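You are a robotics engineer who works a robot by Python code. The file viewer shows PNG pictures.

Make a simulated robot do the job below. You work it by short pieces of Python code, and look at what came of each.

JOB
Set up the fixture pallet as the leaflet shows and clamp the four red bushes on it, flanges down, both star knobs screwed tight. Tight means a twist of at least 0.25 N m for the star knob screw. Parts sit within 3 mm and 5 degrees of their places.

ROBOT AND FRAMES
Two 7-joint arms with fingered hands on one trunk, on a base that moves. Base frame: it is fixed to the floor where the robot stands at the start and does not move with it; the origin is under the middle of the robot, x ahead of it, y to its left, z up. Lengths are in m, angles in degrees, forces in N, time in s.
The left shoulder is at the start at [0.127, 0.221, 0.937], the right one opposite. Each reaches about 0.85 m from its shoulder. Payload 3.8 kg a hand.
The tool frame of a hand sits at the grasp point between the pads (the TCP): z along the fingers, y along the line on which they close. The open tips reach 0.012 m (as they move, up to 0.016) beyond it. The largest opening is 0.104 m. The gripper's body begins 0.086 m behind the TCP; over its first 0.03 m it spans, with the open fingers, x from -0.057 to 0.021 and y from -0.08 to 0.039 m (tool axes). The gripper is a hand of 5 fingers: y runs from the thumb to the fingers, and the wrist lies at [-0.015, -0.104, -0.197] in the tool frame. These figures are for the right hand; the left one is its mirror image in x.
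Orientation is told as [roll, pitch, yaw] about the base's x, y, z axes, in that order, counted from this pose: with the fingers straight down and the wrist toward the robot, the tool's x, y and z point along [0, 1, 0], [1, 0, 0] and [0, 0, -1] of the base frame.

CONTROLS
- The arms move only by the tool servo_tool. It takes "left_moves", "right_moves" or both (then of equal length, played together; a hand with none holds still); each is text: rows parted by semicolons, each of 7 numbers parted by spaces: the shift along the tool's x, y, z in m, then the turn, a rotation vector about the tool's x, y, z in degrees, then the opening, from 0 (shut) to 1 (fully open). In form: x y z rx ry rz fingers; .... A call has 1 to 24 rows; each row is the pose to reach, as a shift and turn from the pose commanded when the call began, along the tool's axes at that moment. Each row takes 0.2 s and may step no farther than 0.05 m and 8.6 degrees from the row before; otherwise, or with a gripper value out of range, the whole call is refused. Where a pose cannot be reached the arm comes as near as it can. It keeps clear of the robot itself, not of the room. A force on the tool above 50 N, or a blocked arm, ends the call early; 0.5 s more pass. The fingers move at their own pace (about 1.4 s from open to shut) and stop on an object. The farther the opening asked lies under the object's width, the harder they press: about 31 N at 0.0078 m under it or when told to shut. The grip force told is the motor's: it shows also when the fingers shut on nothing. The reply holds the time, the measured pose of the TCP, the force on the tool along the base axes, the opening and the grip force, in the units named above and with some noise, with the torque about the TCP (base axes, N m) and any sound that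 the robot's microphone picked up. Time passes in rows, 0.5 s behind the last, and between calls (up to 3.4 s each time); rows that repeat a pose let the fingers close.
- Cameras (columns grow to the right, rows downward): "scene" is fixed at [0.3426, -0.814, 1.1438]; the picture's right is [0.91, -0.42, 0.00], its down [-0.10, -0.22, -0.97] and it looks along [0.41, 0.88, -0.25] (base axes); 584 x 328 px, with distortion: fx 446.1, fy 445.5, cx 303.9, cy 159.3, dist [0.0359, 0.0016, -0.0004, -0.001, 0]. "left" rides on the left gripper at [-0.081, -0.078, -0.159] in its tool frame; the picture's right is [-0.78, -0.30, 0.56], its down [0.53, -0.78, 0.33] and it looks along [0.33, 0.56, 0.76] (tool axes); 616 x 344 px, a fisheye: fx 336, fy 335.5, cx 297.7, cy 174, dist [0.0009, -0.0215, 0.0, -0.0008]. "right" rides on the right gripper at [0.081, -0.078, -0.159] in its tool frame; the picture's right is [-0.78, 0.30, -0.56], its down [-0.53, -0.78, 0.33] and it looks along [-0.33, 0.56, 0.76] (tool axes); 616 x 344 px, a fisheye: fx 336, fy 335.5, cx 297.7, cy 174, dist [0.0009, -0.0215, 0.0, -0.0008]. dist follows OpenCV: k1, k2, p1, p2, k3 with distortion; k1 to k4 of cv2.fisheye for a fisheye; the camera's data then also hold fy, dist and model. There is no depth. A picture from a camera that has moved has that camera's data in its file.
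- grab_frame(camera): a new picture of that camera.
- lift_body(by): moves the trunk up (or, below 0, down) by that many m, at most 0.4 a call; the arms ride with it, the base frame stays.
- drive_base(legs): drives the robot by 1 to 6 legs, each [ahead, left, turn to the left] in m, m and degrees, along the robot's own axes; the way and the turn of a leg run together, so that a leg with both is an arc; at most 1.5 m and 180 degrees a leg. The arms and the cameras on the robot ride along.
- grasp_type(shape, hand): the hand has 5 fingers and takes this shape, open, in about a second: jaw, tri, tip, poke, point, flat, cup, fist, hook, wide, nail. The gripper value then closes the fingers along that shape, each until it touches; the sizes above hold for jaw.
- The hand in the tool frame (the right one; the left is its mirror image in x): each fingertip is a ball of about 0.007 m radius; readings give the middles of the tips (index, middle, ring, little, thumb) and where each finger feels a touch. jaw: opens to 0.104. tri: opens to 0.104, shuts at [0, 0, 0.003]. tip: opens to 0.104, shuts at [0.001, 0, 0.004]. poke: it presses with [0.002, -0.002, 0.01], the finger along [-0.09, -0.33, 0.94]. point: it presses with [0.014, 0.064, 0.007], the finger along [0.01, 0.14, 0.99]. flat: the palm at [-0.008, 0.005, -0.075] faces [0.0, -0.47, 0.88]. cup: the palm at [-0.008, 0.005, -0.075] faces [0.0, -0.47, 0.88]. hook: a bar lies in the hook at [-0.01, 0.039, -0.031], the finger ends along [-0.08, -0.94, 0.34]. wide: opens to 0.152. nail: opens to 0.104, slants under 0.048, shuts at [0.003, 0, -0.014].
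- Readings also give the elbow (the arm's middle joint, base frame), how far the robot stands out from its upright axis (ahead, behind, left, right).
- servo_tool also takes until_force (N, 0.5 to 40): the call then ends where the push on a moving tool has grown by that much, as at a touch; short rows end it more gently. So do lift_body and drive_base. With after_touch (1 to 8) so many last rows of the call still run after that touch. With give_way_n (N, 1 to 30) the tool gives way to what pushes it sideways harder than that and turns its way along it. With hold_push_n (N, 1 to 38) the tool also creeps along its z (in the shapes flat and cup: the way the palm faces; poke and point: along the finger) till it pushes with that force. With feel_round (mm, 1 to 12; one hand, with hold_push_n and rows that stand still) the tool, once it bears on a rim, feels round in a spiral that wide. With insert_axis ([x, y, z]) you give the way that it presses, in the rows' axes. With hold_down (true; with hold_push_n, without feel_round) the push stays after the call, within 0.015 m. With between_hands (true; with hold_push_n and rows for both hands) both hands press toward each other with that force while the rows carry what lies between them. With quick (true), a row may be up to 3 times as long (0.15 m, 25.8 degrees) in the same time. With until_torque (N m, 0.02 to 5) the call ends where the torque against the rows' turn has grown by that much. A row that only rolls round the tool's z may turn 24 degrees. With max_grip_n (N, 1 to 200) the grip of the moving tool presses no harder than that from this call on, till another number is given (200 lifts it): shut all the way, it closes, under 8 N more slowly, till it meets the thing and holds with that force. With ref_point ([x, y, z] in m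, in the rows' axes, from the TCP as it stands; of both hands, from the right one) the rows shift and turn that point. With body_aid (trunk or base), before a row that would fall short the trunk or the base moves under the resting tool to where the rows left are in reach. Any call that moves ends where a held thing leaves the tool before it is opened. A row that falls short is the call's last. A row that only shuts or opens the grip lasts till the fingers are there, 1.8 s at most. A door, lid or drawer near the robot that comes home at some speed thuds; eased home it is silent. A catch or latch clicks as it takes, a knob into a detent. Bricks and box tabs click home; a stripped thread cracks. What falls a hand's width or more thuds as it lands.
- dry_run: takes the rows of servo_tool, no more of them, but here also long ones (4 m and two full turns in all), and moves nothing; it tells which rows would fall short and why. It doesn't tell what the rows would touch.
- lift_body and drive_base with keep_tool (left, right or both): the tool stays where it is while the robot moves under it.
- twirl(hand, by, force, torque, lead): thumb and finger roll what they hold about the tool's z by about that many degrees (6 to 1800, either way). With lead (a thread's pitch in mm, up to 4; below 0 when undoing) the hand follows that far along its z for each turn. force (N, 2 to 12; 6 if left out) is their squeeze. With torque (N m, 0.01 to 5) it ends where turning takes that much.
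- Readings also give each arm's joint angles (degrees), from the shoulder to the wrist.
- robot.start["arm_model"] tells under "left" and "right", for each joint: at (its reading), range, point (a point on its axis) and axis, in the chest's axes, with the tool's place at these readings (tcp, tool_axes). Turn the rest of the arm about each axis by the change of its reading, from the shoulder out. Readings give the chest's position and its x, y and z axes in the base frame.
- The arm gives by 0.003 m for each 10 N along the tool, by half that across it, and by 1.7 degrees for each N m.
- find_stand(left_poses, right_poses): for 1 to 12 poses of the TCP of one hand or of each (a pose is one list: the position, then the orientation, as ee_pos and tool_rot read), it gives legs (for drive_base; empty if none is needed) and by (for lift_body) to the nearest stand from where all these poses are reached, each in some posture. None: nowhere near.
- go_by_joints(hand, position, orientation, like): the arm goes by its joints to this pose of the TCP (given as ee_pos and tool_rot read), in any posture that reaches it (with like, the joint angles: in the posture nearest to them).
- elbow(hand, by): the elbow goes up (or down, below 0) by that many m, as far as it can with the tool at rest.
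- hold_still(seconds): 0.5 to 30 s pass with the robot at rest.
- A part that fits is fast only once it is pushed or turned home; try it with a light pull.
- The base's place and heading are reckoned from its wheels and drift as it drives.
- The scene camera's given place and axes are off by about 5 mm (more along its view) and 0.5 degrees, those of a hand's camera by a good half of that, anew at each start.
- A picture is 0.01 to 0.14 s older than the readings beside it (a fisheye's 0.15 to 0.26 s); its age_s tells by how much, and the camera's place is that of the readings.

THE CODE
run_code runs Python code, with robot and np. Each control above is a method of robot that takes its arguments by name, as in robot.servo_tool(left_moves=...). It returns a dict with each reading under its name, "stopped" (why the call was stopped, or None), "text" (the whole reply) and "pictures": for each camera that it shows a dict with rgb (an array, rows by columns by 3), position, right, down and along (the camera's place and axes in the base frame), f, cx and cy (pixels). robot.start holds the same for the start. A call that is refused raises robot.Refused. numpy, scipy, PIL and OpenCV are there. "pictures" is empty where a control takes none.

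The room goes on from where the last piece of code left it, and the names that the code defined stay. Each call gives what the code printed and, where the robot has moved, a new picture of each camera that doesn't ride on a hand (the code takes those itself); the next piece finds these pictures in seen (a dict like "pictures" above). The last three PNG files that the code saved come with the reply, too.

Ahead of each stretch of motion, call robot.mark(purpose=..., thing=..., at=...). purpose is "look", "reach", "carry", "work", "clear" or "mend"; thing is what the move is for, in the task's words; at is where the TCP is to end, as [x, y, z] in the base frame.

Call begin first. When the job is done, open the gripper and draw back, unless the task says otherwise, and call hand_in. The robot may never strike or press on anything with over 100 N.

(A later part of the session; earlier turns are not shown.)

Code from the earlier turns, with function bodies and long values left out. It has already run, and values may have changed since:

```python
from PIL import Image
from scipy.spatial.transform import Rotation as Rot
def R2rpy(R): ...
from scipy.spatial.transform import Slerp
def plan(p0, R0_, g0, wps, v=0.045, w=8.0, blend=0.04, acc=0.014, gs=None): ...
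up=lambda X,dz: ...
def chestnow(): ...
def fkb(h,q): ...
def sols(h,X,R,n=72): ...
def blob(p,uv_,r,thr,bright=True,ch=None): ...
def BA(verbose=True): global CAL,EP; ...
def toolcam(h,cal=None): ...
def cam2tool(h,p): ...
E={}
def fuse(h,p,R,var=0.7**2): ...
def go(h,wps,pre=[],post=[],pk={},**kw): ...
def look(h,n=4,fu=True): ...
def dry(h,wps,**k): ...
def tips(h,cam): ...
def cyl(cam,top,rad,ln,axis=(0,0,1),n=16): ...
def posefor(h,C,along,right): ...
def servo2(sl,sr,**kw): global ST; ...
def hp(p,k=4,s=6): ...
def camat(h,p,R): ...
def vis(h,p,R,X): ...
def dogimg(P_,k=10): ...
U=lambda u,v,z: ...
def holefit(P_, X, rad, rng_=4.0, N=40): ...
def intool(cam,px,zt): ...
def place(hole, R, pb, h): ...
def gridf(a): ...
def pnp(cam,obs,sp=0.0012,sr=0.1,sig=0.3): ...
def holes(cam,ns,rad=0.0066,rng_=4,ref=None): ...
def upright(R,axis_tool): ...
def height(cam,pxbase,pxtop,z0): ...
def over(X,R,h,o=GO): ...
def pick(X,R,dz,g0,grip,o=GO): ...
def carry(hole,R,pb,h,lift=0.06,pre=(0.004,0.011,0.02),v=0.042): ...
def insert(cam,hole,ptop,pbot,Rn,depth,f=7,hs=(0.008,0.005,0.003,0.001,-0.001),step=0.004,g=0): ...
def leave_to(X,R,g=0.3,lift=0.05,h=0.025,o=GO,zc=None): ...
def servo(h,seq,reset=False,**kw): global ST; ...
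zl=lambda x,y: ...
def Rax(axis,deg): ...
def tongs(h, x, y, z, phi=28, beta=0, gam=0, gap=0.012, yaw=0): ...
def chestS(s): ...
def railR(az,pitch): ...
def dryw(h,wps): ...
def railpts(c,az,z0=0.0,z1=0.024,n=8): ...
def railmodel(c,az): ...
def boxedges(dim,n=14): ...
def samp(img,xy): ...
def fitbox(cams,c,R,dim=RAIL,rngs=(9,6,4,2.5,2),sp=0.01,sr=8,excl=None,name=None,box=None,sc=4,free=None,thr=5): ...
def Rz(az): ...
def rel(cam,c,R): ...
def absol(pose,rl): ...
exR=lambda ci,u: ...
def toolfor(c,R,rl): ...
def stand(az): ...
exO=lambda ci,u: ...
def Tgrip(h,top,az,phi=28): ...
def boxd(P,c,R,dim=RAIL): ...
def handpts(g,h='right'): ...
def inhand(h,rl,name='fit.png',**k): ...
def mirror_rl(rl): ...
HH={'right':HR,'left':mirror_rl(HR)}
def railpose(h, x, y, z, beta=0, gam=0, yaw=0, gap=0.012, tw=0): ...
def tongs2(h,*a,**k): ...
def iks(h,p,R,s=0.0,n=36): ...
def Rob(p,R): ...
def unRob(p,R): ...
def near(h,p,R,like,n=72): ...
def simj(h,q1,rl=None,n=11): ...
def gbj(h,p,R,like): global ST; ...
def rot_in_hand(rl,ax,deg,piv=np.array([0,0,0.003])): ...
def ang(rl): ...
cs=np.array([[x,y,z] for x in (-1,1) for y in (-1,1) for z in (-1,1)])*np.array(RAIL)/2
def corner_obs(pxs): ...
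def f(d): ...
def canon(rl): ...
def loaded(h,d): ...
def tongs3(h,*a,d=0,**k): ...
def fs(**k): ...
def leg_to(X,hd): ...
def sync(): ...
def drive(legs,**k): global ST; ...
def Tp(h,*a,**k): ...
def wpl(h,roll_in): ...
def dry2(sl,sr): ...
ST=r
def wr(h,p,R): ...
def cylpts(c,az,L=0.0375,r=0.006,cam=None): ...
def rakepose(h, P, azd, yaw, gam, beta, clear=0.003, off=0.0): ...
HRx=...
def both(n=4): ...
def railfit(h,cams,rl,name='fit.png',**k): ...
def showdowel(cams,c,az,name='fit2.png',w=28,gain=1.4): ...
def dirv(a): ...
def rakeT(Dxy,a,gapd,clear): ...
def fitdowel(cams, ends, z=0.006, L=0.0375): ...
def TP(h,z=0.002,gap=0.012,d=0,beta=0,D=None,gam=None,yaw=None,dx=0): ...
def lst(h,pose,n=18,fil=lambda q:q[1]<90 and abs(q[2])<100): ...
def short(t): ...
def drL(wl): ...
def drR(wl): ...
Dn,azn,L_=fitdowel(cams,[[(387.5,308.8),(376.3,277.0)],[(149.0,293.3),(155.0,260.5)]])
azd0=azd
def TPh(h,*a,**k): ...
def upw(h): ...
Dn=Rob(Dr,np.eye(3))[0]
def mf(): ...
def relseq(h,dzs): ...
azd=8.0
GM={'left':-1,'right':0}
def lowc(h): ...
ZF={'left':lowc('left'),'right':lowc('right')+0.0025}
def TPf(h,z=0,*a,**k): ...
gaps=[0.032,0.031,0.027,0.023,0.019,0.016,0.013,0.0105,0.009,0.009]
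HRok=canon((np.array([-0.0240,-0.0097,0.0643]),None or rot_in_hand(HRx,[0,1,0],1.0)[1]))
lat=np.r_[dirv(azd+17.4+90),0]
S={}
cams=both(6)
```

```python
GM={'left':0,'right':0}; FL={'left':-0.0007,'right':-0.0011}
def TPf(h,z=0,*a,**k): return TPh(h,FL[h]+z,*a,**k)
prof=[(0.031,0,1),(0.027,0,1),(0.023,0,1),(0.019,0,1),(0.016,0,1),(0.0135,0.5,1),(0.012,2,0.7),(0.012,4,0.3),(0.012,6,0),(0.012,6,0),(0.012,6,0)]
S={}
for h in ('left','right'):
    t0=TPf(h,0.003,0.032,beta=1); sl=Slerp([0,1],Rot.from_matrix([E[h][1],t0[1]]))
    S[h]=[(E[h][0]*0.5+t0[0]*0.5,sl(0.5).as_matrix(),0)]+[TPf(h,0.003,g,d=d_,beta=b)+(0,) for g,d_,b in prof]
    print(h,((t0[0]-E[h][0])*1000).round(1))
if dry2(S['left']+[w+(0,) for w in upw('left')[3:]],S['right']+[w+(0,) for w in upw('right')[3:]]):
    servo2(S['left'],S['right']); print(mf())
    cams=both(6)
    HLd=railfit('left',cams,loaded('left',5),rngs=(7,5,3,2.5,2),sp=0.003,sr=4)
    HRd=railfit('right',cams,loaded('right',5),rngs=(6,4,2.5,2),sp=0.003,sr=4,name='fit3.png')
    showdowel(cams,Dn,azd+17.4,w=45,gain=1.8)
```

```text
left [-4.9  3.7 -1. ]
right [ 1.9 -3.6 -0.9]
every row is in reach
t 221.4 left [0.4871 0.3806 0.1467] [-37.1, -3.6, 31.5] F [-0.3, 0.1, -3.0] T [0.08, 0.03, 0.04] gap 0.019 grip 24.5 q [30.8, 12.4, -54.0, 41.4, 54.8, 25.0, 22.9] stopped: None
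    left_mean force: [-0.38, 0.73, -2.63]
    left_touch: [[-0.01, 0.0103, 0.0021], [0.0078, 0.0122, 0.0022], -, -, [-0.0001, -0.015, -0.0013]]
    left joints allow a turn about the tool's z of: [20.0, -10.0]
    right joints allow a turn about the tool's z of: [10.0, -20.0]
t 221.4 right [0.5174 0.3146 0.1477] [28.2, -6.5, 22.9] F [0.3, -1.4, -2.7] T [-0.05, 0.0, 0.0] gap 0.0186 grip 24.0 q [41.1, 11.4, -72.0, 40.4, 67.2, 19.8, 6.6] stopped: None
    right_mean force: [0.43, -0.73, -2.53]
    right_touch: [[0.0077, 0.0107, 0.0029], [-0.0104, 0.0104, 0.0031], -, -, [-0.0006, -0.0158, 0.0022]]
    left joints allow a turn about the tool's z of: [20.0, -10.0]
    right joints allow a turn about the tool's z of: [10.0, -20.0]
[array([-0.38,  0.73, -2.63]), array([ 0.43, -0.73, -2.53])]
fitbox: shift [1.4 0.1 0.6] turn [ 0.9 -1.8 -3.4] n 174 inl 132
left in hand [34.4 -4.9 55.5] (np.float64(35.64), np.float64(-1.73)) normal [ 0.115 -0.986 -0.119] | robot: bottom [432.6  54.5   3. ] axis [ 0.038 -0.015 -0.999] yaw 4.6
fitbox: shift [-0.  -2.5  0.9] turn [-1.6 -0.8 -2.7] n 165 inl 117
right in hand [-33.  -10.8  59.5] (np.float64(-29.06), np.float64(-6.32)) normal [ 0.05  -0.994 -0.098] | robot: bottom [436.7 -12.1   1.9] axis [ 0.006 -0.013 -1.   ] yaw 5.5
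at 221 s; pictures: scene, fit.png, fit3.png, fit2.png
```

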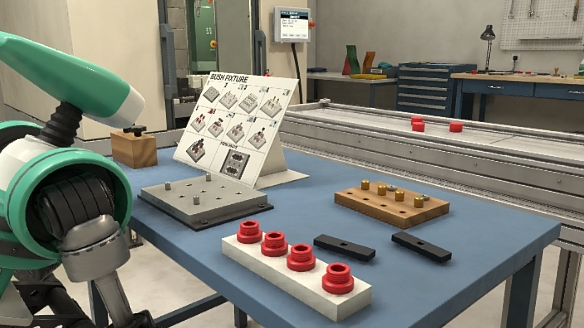

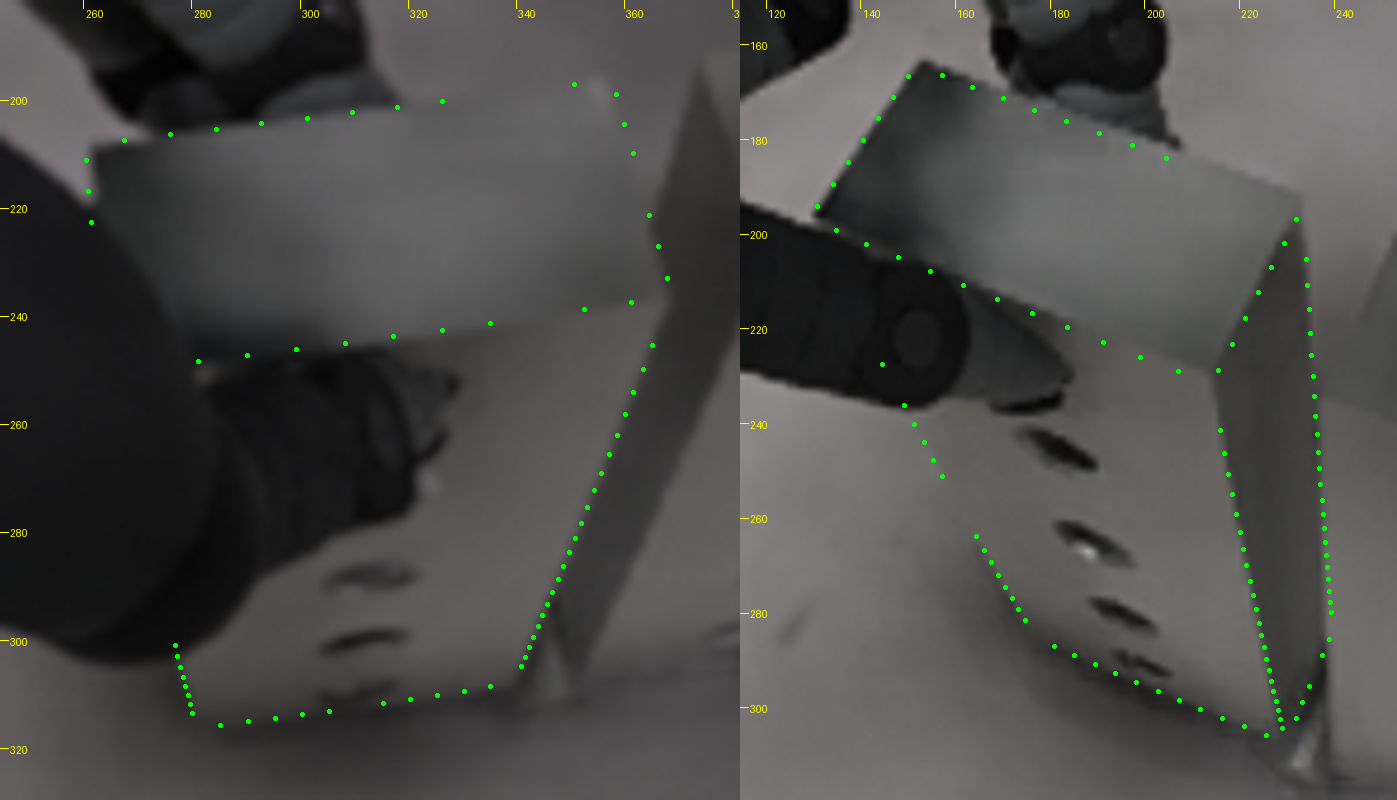

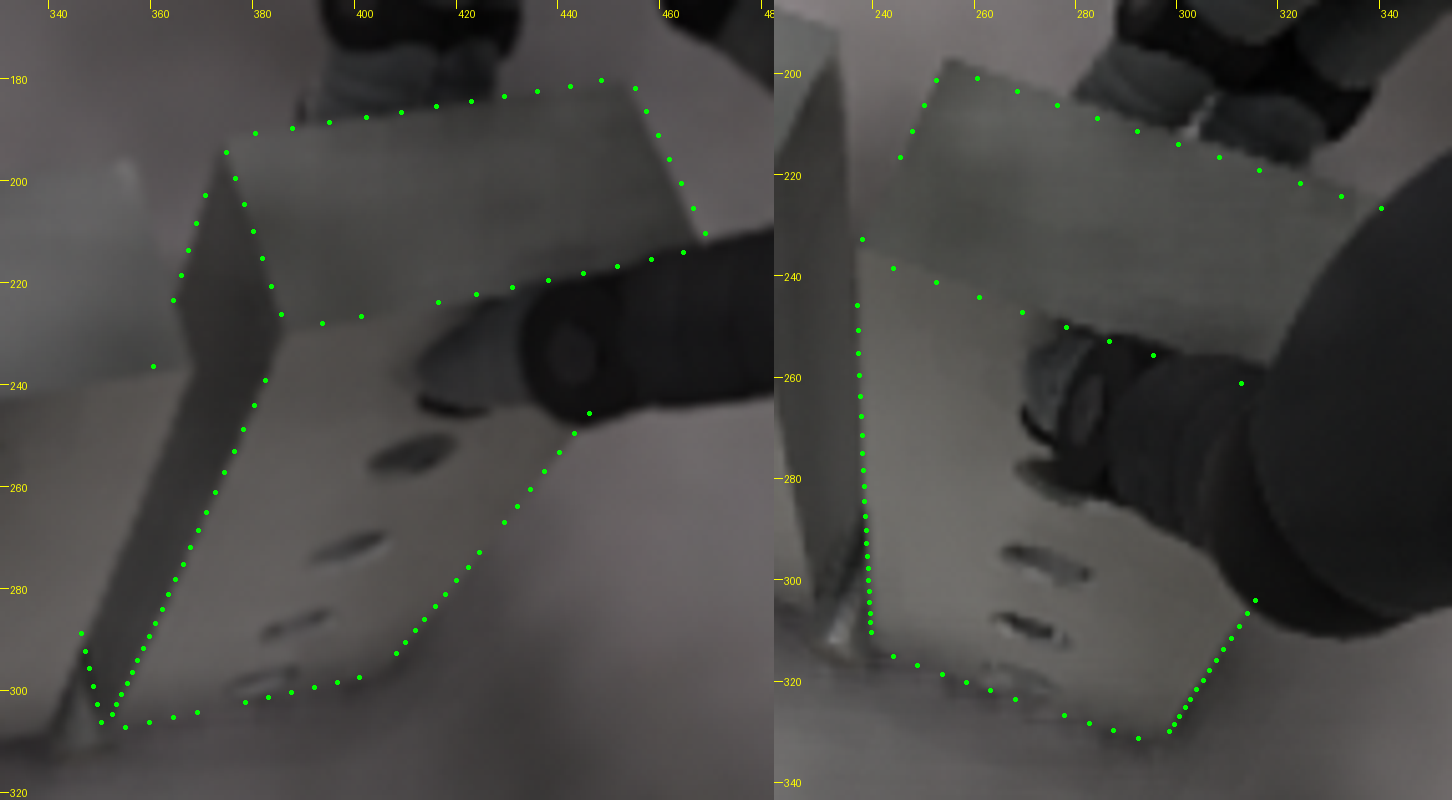

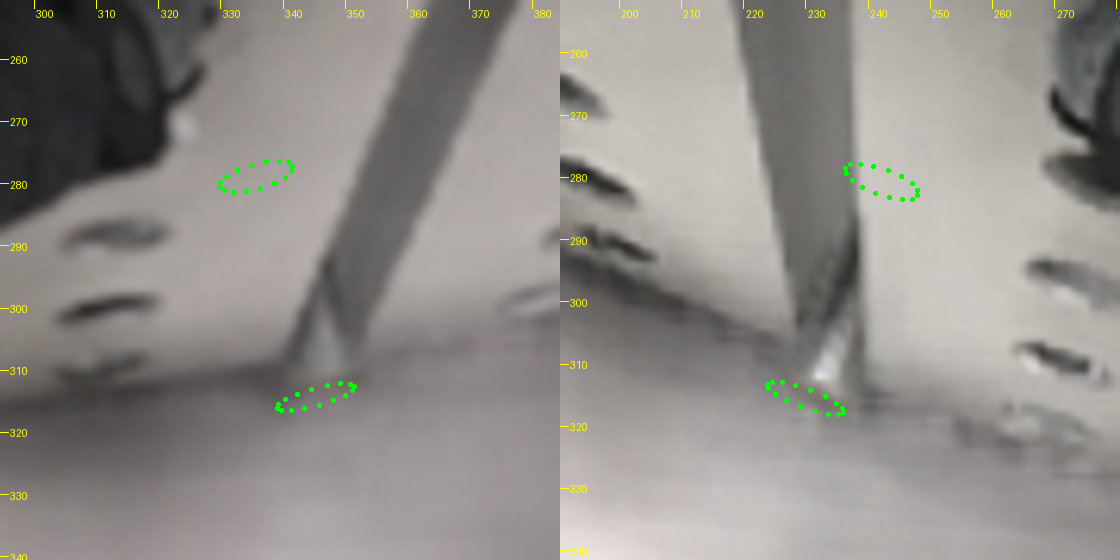

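```python
def squeeze(h,pose,d):
    p,R=pose; piv=np.array([0,0,0.003]); Q=Rax([0,1,0],-d if h=='left' else d); R2=R@Q
    return p+R@piv-R2@piv,R2
prof=[(-0.0015,0),(-0.0032,0.3),(-0.0032,1.0),(-0.0025,1.6),(-0.001,2),(0.002,2),(0.006,2),(0.012,2),(0.018,2.1),(0.024,2.2),(0.028,2.3),(0.03,2.4),(0.03,2.4),(0.03,2.4)]
S={h:[(up(squeeze(h,E[h],d_)[0],z),squeeze(h,E[h],d_)[1],0) for z,d_ in prof] for h in ('left','right')}
print([R2rpy(S[h][-1][1]) for h in S])
if dry2(S['left'],S['right']):
    robot.mark(purpose="mend",thing="dropped dowel",at=[float(x) for x in S['right'][-1][0]])
    servo2(S['left'],S['right']); print(mf())
    cams=both(6)
    HLd=railfit('left',cams,rot_in_hand(HLd,[0,1,0],2.4),rngs=(5,3,2.5,2),sp=0.003,sr=4)
    HRd=railfit('right',cams,rot_in_hand(HRd,[0,1,0],-2.4),rngs=(5,3,2.5,2),sp=0.003,sr=4,name='fit3.png')
    showdowel(cams,up(Dn,0.033),5+17.4,w=45,gain=1.8)
```

```text
[array([-39.3979,  -3.626 ,  31.4188]), array([30.6909, -6.5721, 22.7464])]
every row is in reach
t 224.4 left [0.4854 0.3787 0.1756] [-39.7, -3.5, 31.5] F [-0.8, 0.0, -2.4] T [0.06, 0.05, -0.03] gap 0.0186 grip 23.7 q [25.0, 17.5, -48.8, 55.5, 56.8, 20.3, 17.8] stopped: None
    left_mean force: [-0.23, 0.47, -2.58]
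    left_touch: [[-0.0085, 0.01, 0.0019], [0.0108, 0.0108, 0.0017], -, -, [-0.0014, -0.0167, 0.0013]]
    left joints allow a turn about the tool's z of: [40.0, -10.0]
    right joints allow a turn about the tool's z of: [0.0, -50.0]
t 224.4 right [0.517  0.3134 0.1779] [30.4, -6.7, 22.9] F [0.6, -0.8, -2.7] T [-0.01, -0.02, 0.02] gap 0.0186 grip 24.0 q [35.8, 17.5, -63.4, 54.8, 70.9, 13.9, -3.5] stopped: None
    right_mean force: [-0.04, -0.25, -2.6]
    right_touch: [[0.0076, 0.0115, 0.0031], [-0.0104, 0.0108, 0.0015], -, -, [-0.0018, -0.0165, 0.0021]]
    left joints allow a turn about the tool's z of: [40.0, -10.0]
    right joints allow a turn about the tool's z of: [0.0, -50.0]
[array([-0.23,  0.47, -2.58]), array([-0.04, -0.25, -2.6 ])]
fitbox: shift [ 0.1  1.8 -0.5] turn [0.7 0.8 6.1] n 116 inl 60
left in hand [38.1 -3.9 53.6] (np.float64(39.21), np.float64(-1.97)) normal [ 0.023 -0.998 -0.064] | robot: bottom [431.7  56.   32.5] axis [ 0.029  0.    -1.   ] yaw 10.7
fitbox: shift [ 0.5 -0.5  0.3] turn [ 0.4 -0.4  0.2] n 158 inl 104
right in hand [-35.8 -10.5  57.5] (np.float64(-31.27), np.float64(-5.76)) normal [ 0.045 -0.995 -0.09 ] | robot: bottom [437.8 -12.7  31.8] axis [ 0.017 -0.011 -1.   ] yaw 5.8
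at 225 s; pictures: scene, fit.png, fit3.png, fit2.png
```

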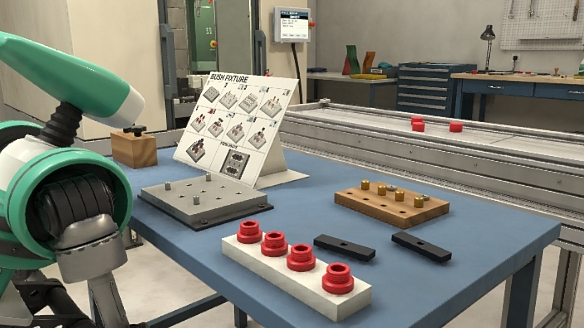

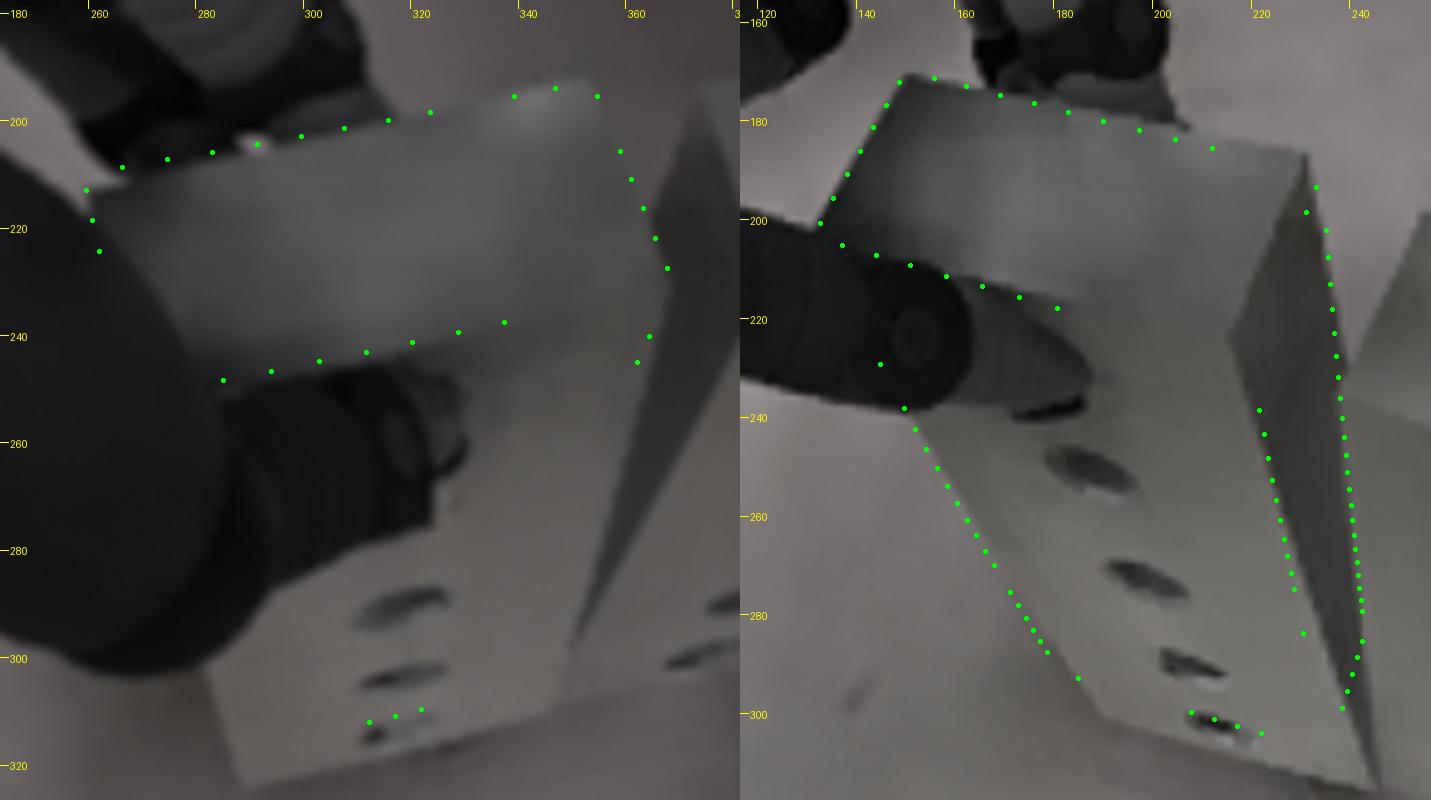

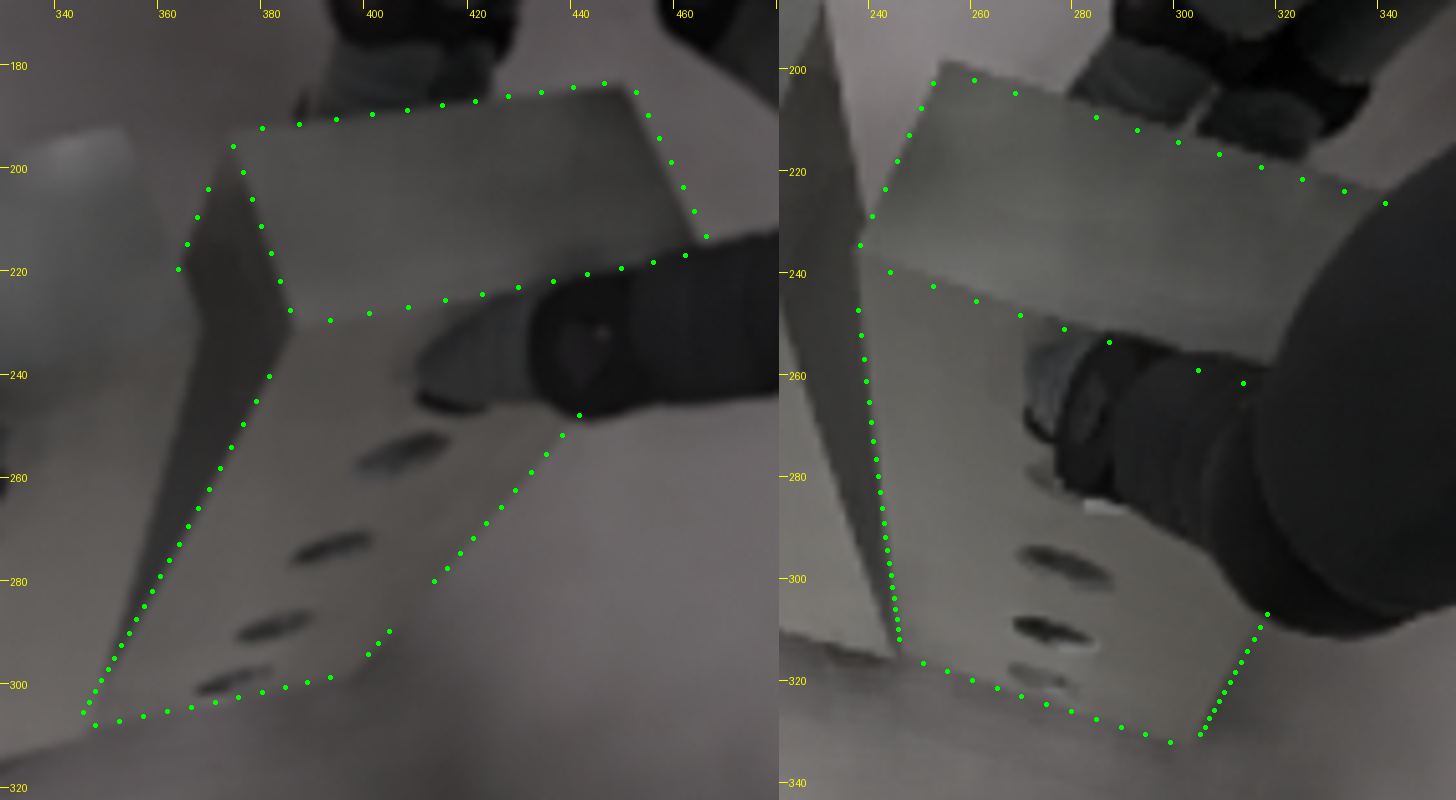

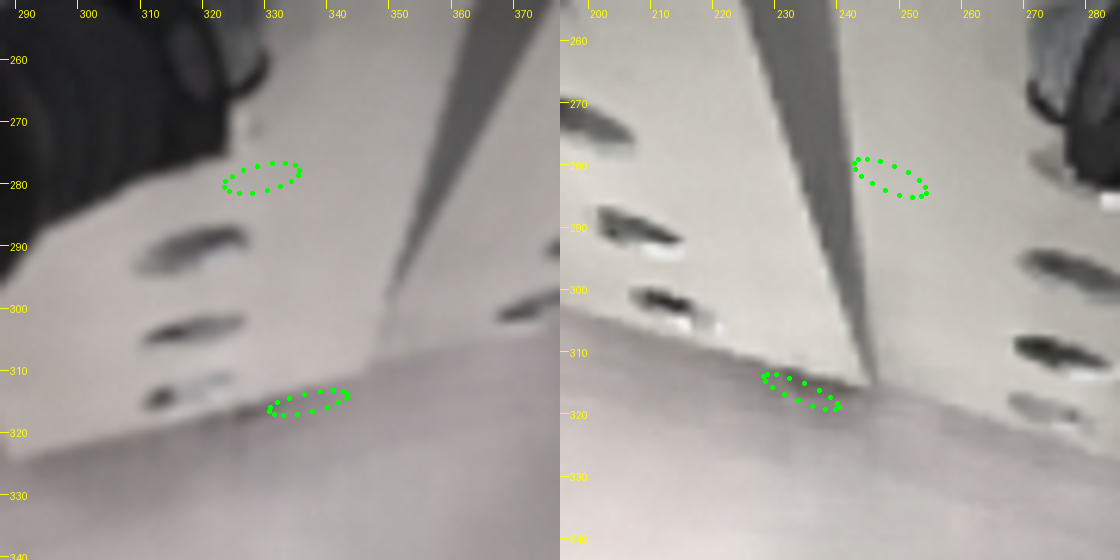

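```python
Image.fromarray(np.clip(1.5*np.r_[cams[0]['rgb'],cams[1]['rgb']],0,255).astype(np.uint8)).resize((1232,1376),Image.LANCZOS).save('lr.png')
print(ST['text'])
```

```text
time_s: 224.4
left_ee_pos: [0.4854, 0.3787, 0.1756]
left_tool_rot: [-39.7, -3.5, 31.5]
left_force: [-0.8, 0.0, -2.4]
left_mean force: [-0.23, 0.47, -2.58]
left_ft_torque: [0.06, 0.05, -0.03]
left_finger_gap: 0.0186
left_gripper_force: 23.7
left_shape: tri
left_fingertips: [[-0.0073, 0.0121, 0.0033], [0.0106, 0.0144, 0.0035], [0.0249, -0.0056, -0.0662], [0.0375, -0.0045, -0.0695], [-0.0019, -0.016, 0.0018]]
left_touch: [[-0.0085, 0.01, 0.0019], [0.0108, 0.0108, 0.0017], -, -, [-0.0014, -0.0167, 0.0013]]
left_joint angles: [25.0, 17.5, -48.8, 55.5, 56.8, 20.3, 17.8]
left_elbow: [0.1458, 0.5096, 0.5826]
right_ee_pos: [0.517, 0.3134, 0.1779]
right_tool_rot: [30.4, -6.7, 22.9]
right_force: [0.6, -0.8, -2.7]
right_mean force: [-0.04, -0.25, -2.6]
right_ft_torque: [-0.01, -0.02, 0.02]
right_finger_gap: 0.0186
right_gripper_force: 24.0
right_shape: tri
right_fingertips: [[0.0075, 0.0153, 0.0031], [-0.0094, 0.0138, 0.002], [-0.0251, -0.0031, -0.0665], [-0.0373, -0.0049, -0.0708], [-0.0017, -0.0163, 0.002]]
right_touch: [[0.0076, 0.0115, 0.0031], [-0.0104, 0.0108, 0.0015], -, -, [-0.0018, -0.0165, 0.0021]]
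right_joint angles: [35.8, 17.5, -63.4, 54.8, 70.9, 13.9, -3.5]
right_elbow: [0.361, -0.0224, 0.5862]
left joints allow a turn about the tool's z of: [40.0, -10.0]
right joints allow a turn about the tool's z of: [0.0, -50.0]
trunk travel left (down, up): [-0.001, 0.456]
robot x, y, heading: [0.0953, 0.193, 17.4]
stands out: [0.493, 0.387, 0.366, 0.363]
chest position: [0.2095, 0.2286, 0.8907]
chest axes: [[0.821, 0.2543, -0.5111], [-0.2959, 0.9552, 0.0], [0.4882, 0.1513, 0.8595]]
at 225 s; pictures: lr.png
```

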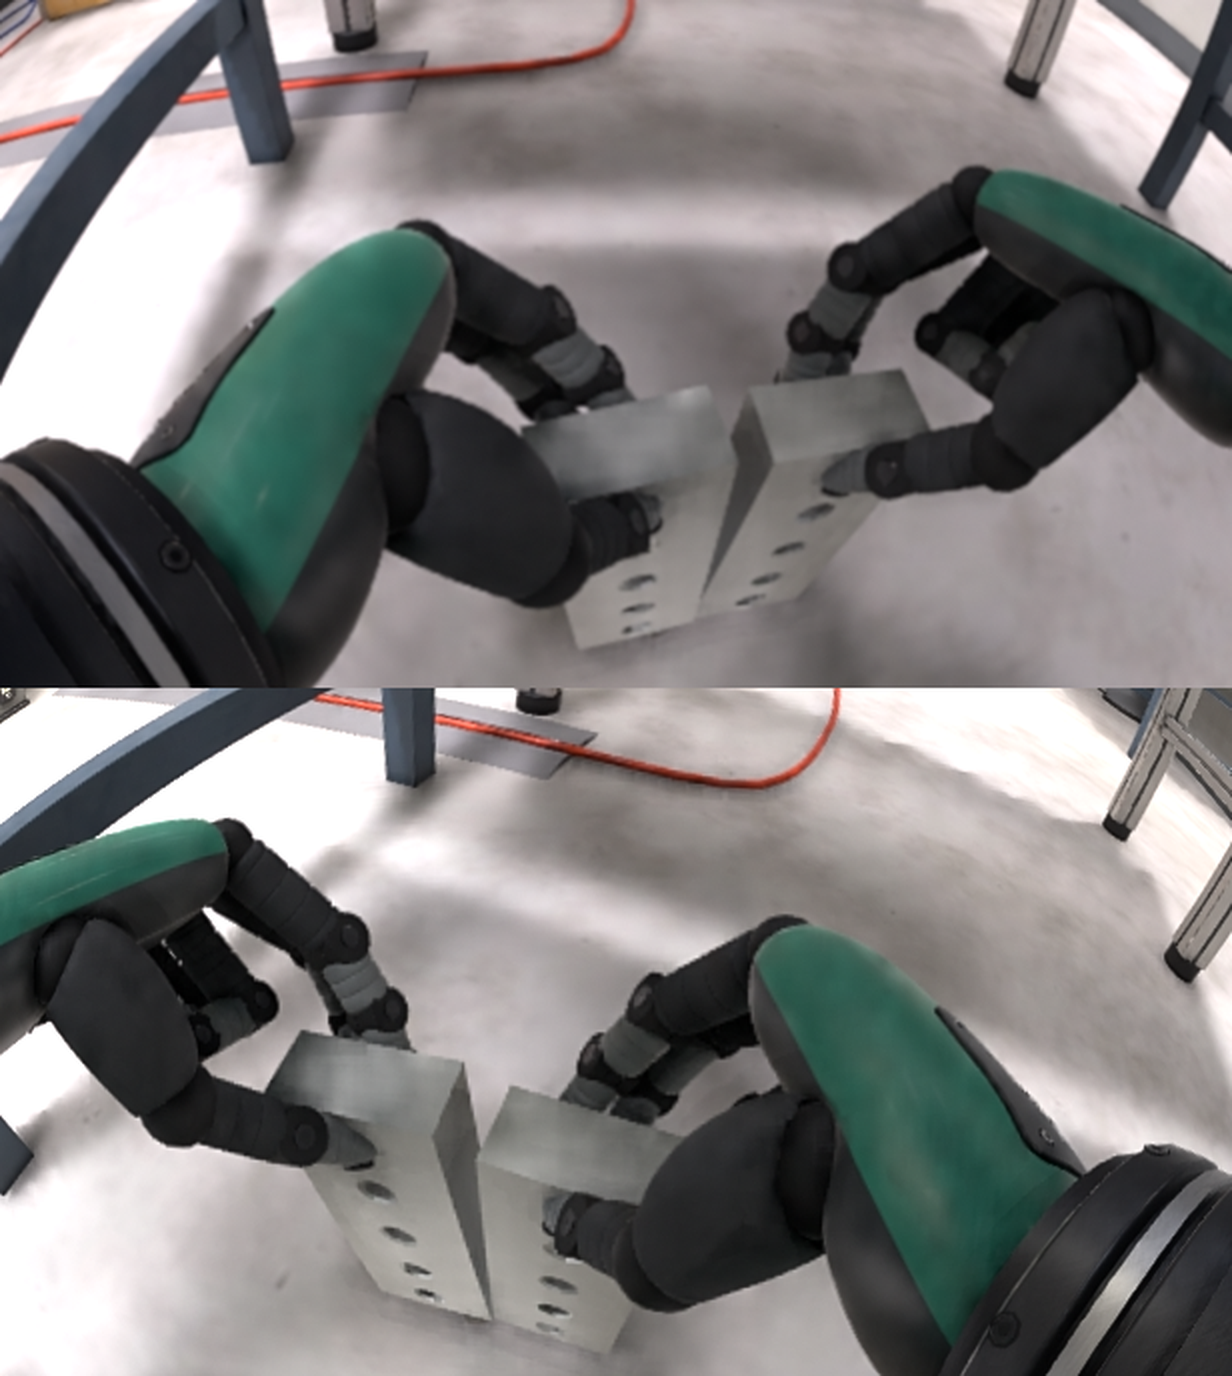

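```python
S={}
for h,s in (('left',1),('right',-1)):
    p,R=squeeze(h,E[h],-6.5); S[h]=plan(*E[h],0,[(p+s*lat*0.035,R,0)],v=0.012,w=2,acc=0.004); S[h]+=[S[h][-1]]
if dry2(S['left'],S['right']):
    servo2(S['left'],S['right'])
    cams=both(6)
    HH['left']=railfit('left',cams,rot_in_hand(HH['left'],[0,1,0],2),rngs=(7,5,3,2.5,2),sp=0.003,sr=4)
    HH['right']=railfit('right',cams,rot_in_hand(HH['right'],[0,1,0],-2),rngs=(7,5,3,2.5,2),sp=0.003,sr=4,name='fit3.png')
    Image.fromarray(np.clip(1.5*np.r_[cams[0]['rgb'],cams[1]['rgb']],0,255).astype(np.uint8)).resize((1232,1376),Image.LANCZOS).save('lr.png')
```

```text
every row is in reach
t 226.5 left [0.4718 0.4123 0.1752] [-32.9, -3.7, 31.3] F [0.0, -0.1, -2.7] T [0.01, 0.01, 0.04] gap 0.0174 grip 23.8 q [17.9, 17.6, -36.8, 62.9, 62.4, 12.9, 0.0] stopped: None
    left_touch: [[-0.0092, 0.0105, 0.0012], [0.0096, 0.0117, 0.0036], -, -, [0.0, -0.0157, -0.0001]]
    left joints allow a turn about the tool's z of: [70.0, -10.0]
    right joints allow a turn about the tool's z of: [0.0, 0.0]
t 226.5 right [0.5321 0.2822 0.178 ] [24.5, -6.4, 23.0] F [0.7, -0.5, -2.1] T [0.01, 0.01, 0.0] gap 0.0187 grip 24.1 q [26.6, 16.1, -44.5, 60.9, 82.1, 5.2, -33.2] stopped: None
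    right_touch: [[0.0072, 0.0108, 0.0033], [-0.0095, 0.0097, 0.0016], -, -, [-0.0015, -0.0166, 0.002]]
    left joints allow a turn about the tool's z of: [70.0, -10.0]
    right joints allow a turn about the tool's z of: [0.0, 0.0]
fitbox: shift [ 1.7 -0.4 -0.5] turn [ 0.7 -0.2 -2.3] n 181 inl 136
left in hand [31.7 -5.  58.5] (np.float64(33.29), np.float64(-3.15)) normal [ 0.089 -0.988 -0.124] | robot: bottom [425.1  90.8  31.6] axis [ 0.007  0.007 -1.   ] yaw 5.8
fitbox: shift [ 0.6 -4.4 -0.8] turn [-3.5 -1.1 -4.7] n 149 inl 115
right in hand [-32.5 -11.2  61.9] (np.float64(-27.95), np.float64(-7.02)) normal [ 0.08  -0.992 -0.096] | robot: bottom [440.4 -54.2  29.9] axis [-0.003 -0.064 -0.998] yaw 3.6
at 226 s; pictures: scene, fit.png, fit3.png, lr.png
```

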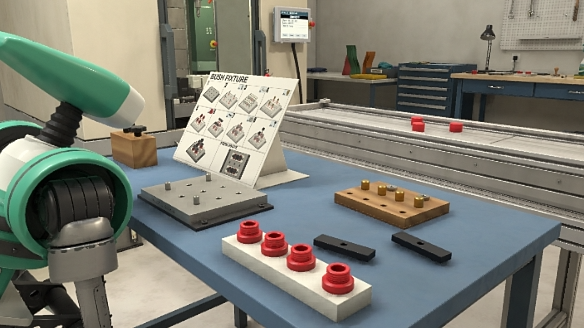

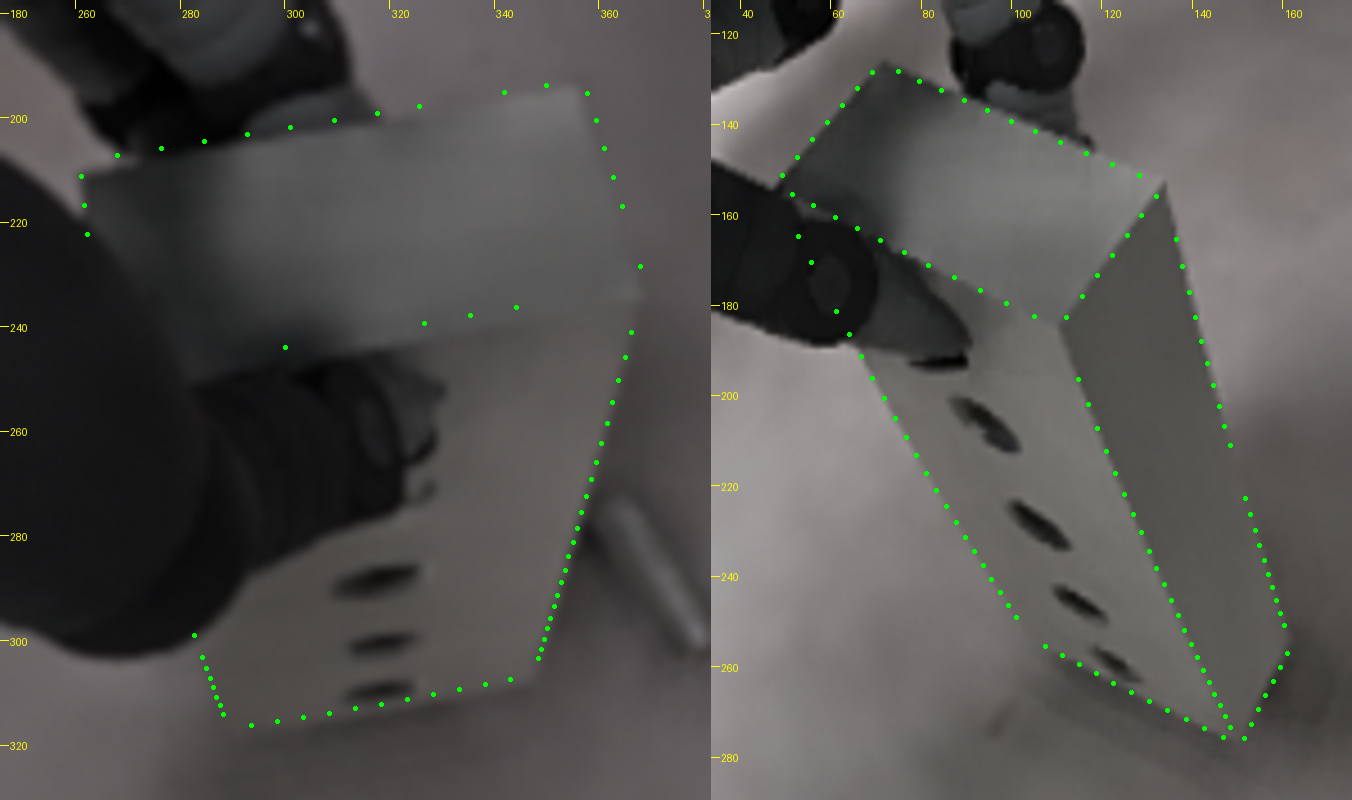

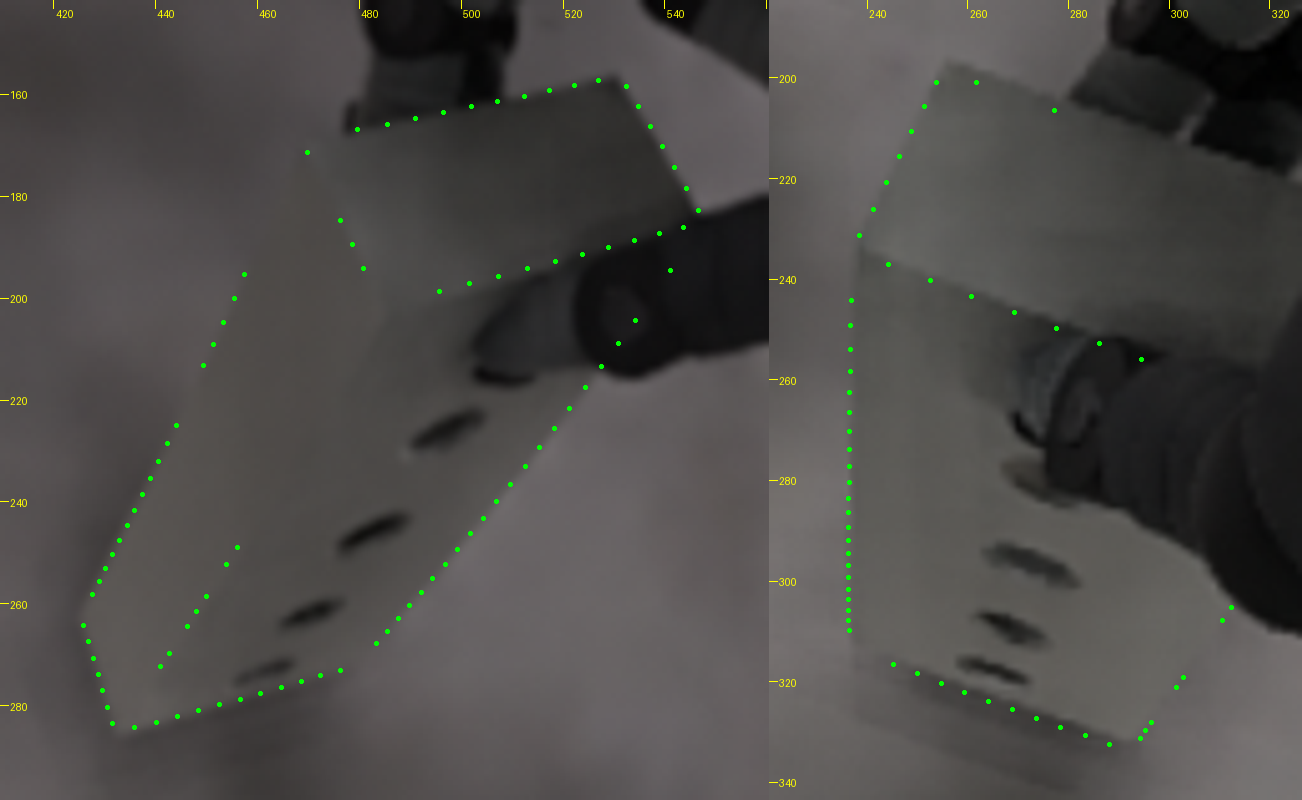

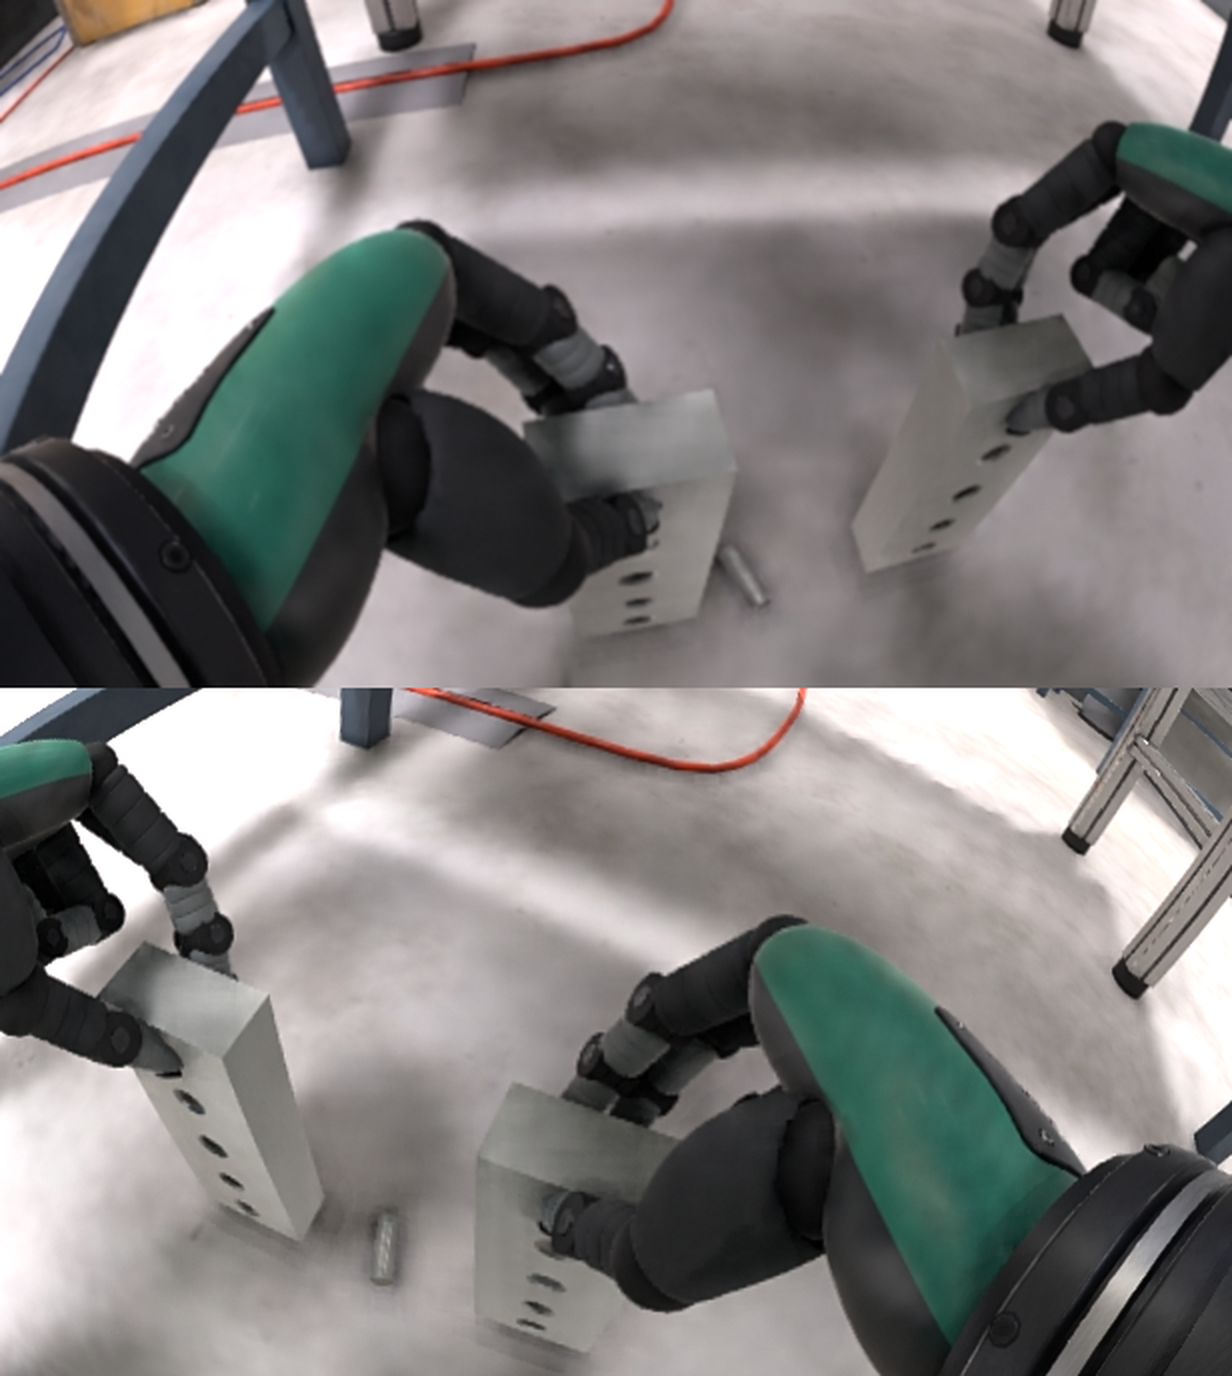

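```python
Dn,azn,L_=fitdowel(cams,[[(380.5,301.5),(362.5,273.0)],[(191.0,297.0),(193.0,262.0)]]); Dr=unRob(Dn,np.eye(3))[0]; azd0=azn-ST['robot x, y, heading'][2]; print(Dr,azd0,L_)
showdowel(cams,Dn,azn,w=35,gain=1.6)
azd=13
for h in ('left','right'):
    print(h,wr(h,*unRob(*TPf(h,0.001,0.012,d=4,beta=-2.3))))
def upw2(h): return [TPf(h,0.003,0.03,beta=1),TPf(h,0.003,0.012,beta=1),TPf(h,0.001,0.012,d=3,beta=-2.3),TPf(h,0.001,-0.006,d=3,beta=-2.3)]+[TPf(h,z,-0.006,d=3,beta=-2.3,dx=dx) for z,dx in ((0.03,0),(0.1,0),(0.2,0),(0.35,0.02))]
dry2([w+(0,) for w in upw2('left')],[w+(0,) for w in upw2('right')])
```

```text
[[array([0.423 , 0.0243, 0.006 ]), array([0.4575, 0.0388, 0.006 ])], [array([0.4241, 0.0226, 0.006 ]), array([0.4594, 0.0401, 0.006 ])]]
[0.441  0.0314 0.006 ] 24.54782479800125 0.038420808051189734
left (array([0.2827, 0.141 , 0.2922]), np.float64(0.5961427573082917))
right (array([ 0.3587, -0.1341,  0.2997]), np.float64(0.6112737218078549))
every row is in reach
at 226 s; pictures: scene, fit2.png
```

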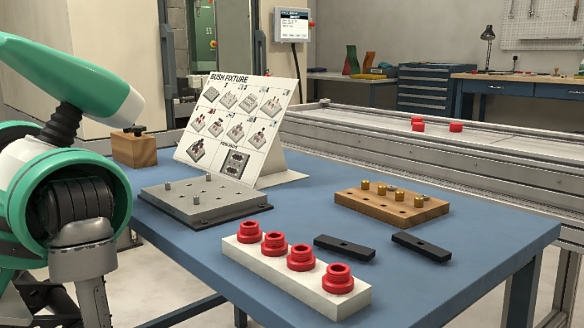

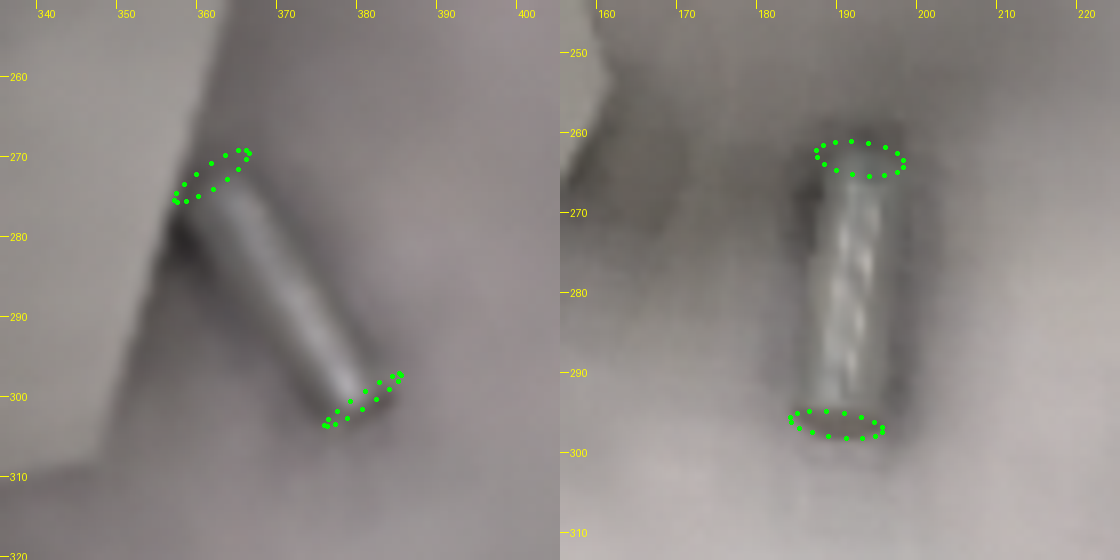

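```python
HH['right']=rot_in_hand(HH['right'],[0,1,0],-0.5)
sl_=plan(*E['left'],0,[TPf('left',0.012,0.046,beta=1)+(0,),TPf('left',0.0035,0.036,beta=1)+(0,)],v=0.012,w=2,acc=0.004,blend=0.01)
sr_=plan(*E['right'],0,[TPf('right',0.010,0.06,beta=1)+(0,),TPf('right',0.0035,0.036,beta=1)+(0,)],v=0.015,w=2,acc=0.005,blend=0.02); print(len(sl_),len(sr_))
if dry2(sl_,sr_):
    robot.mark(purpose="mend",thing="dropped dowel",at=[float(x) for x in sr_[-1][0]])
    servo2(sl_+[sl_[-1]],sr_+[sr_[-1]])
    cams=both(6)
    HH['left']=railfit('left',cams,HH['left'],rngs=(6,4,2.5,2),sp=0.003,sr=4)
    HH['right']=railfit('right',cams,HH['right'],rngs=(6,4,2.5,2),sp=0.003,sr=4,name='fit3.png')
    showdowel(cams,Dn,azn,w=45,gain=1.7)
```

```text
7 9
every row is in reach
t 228.7 left [0.4799 0.4027 0.1462] [-34.1, -2.9, 38.6] F [0.2, -0.2, -2.3] T [0.03, 0.01, -0.02] gap 0.018 grip 23.3 q [24.2, 11.0, -40.8, 47.8, 61.1, 21.4, 8.3] stopped: None
    left_touch: [[-0.0104, 0.0104, 0.0026], [0.0101, 0.0123, 0.0032], -, -, [0.0004, -0.0158, 0.0003]]
    left joints allow a turn about the tool's z of: [30.0, -10.0]
    right joints allow a turn about the tool's z of: [10.0, -10.0]
t 228.7 right [0.5343 0.3136 0.1505] [29.0, -7.0, 31.8] F [-0.1, 0.6, -3.0] T [0.0, -0.03, -0.01] gap 0.0184 grip 23.8 q [51.6, 11.7, -91.9, 34.7, 59.9, 22.2, 28.2] stopped: None
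    right_touch: [[0.008, 0.0111, 0.0013], [-0.0106, 0.0113, 0.0014], -, -, [-0.0017, -0.0165, 0.0015]]
    left joints allow a turn about the tool's z of: [30.0, -10.0]
    right joints allow a turn about the tool's z of: [10.0, -10.0]
fitbox: shift [-1.3  0.4  2.2] turn [ 0.2 -1.2 -1.2] n 171 inl 131
left in hand [31.4 -5.6 56. ] (np.float64(32.67), np.float64(-2.15)) normal [ 0.118 -0.986 -0.119] | robot: bottom [431.4  76.9   4.5] axis [ 0.023 -0.019 -1.   ] yaw 11.7
fitbox: shift [1.5 0.3 1.4] turn [ 0.4 -0.9  4.1] n 155 inl 134
right in hand [-32.9  -9.6  60.3] (np.float64(-28.53), np.float64(-6.13)) normal [ 0.01  -0.993 -0.116] | robot: bottom [454.8 -14.1   3.5] axis [ 0.012  0.015 -1.   ] yaw 17.1
at 229 s; pictures: scene, fit.png, fit3.png, fit2.png
```

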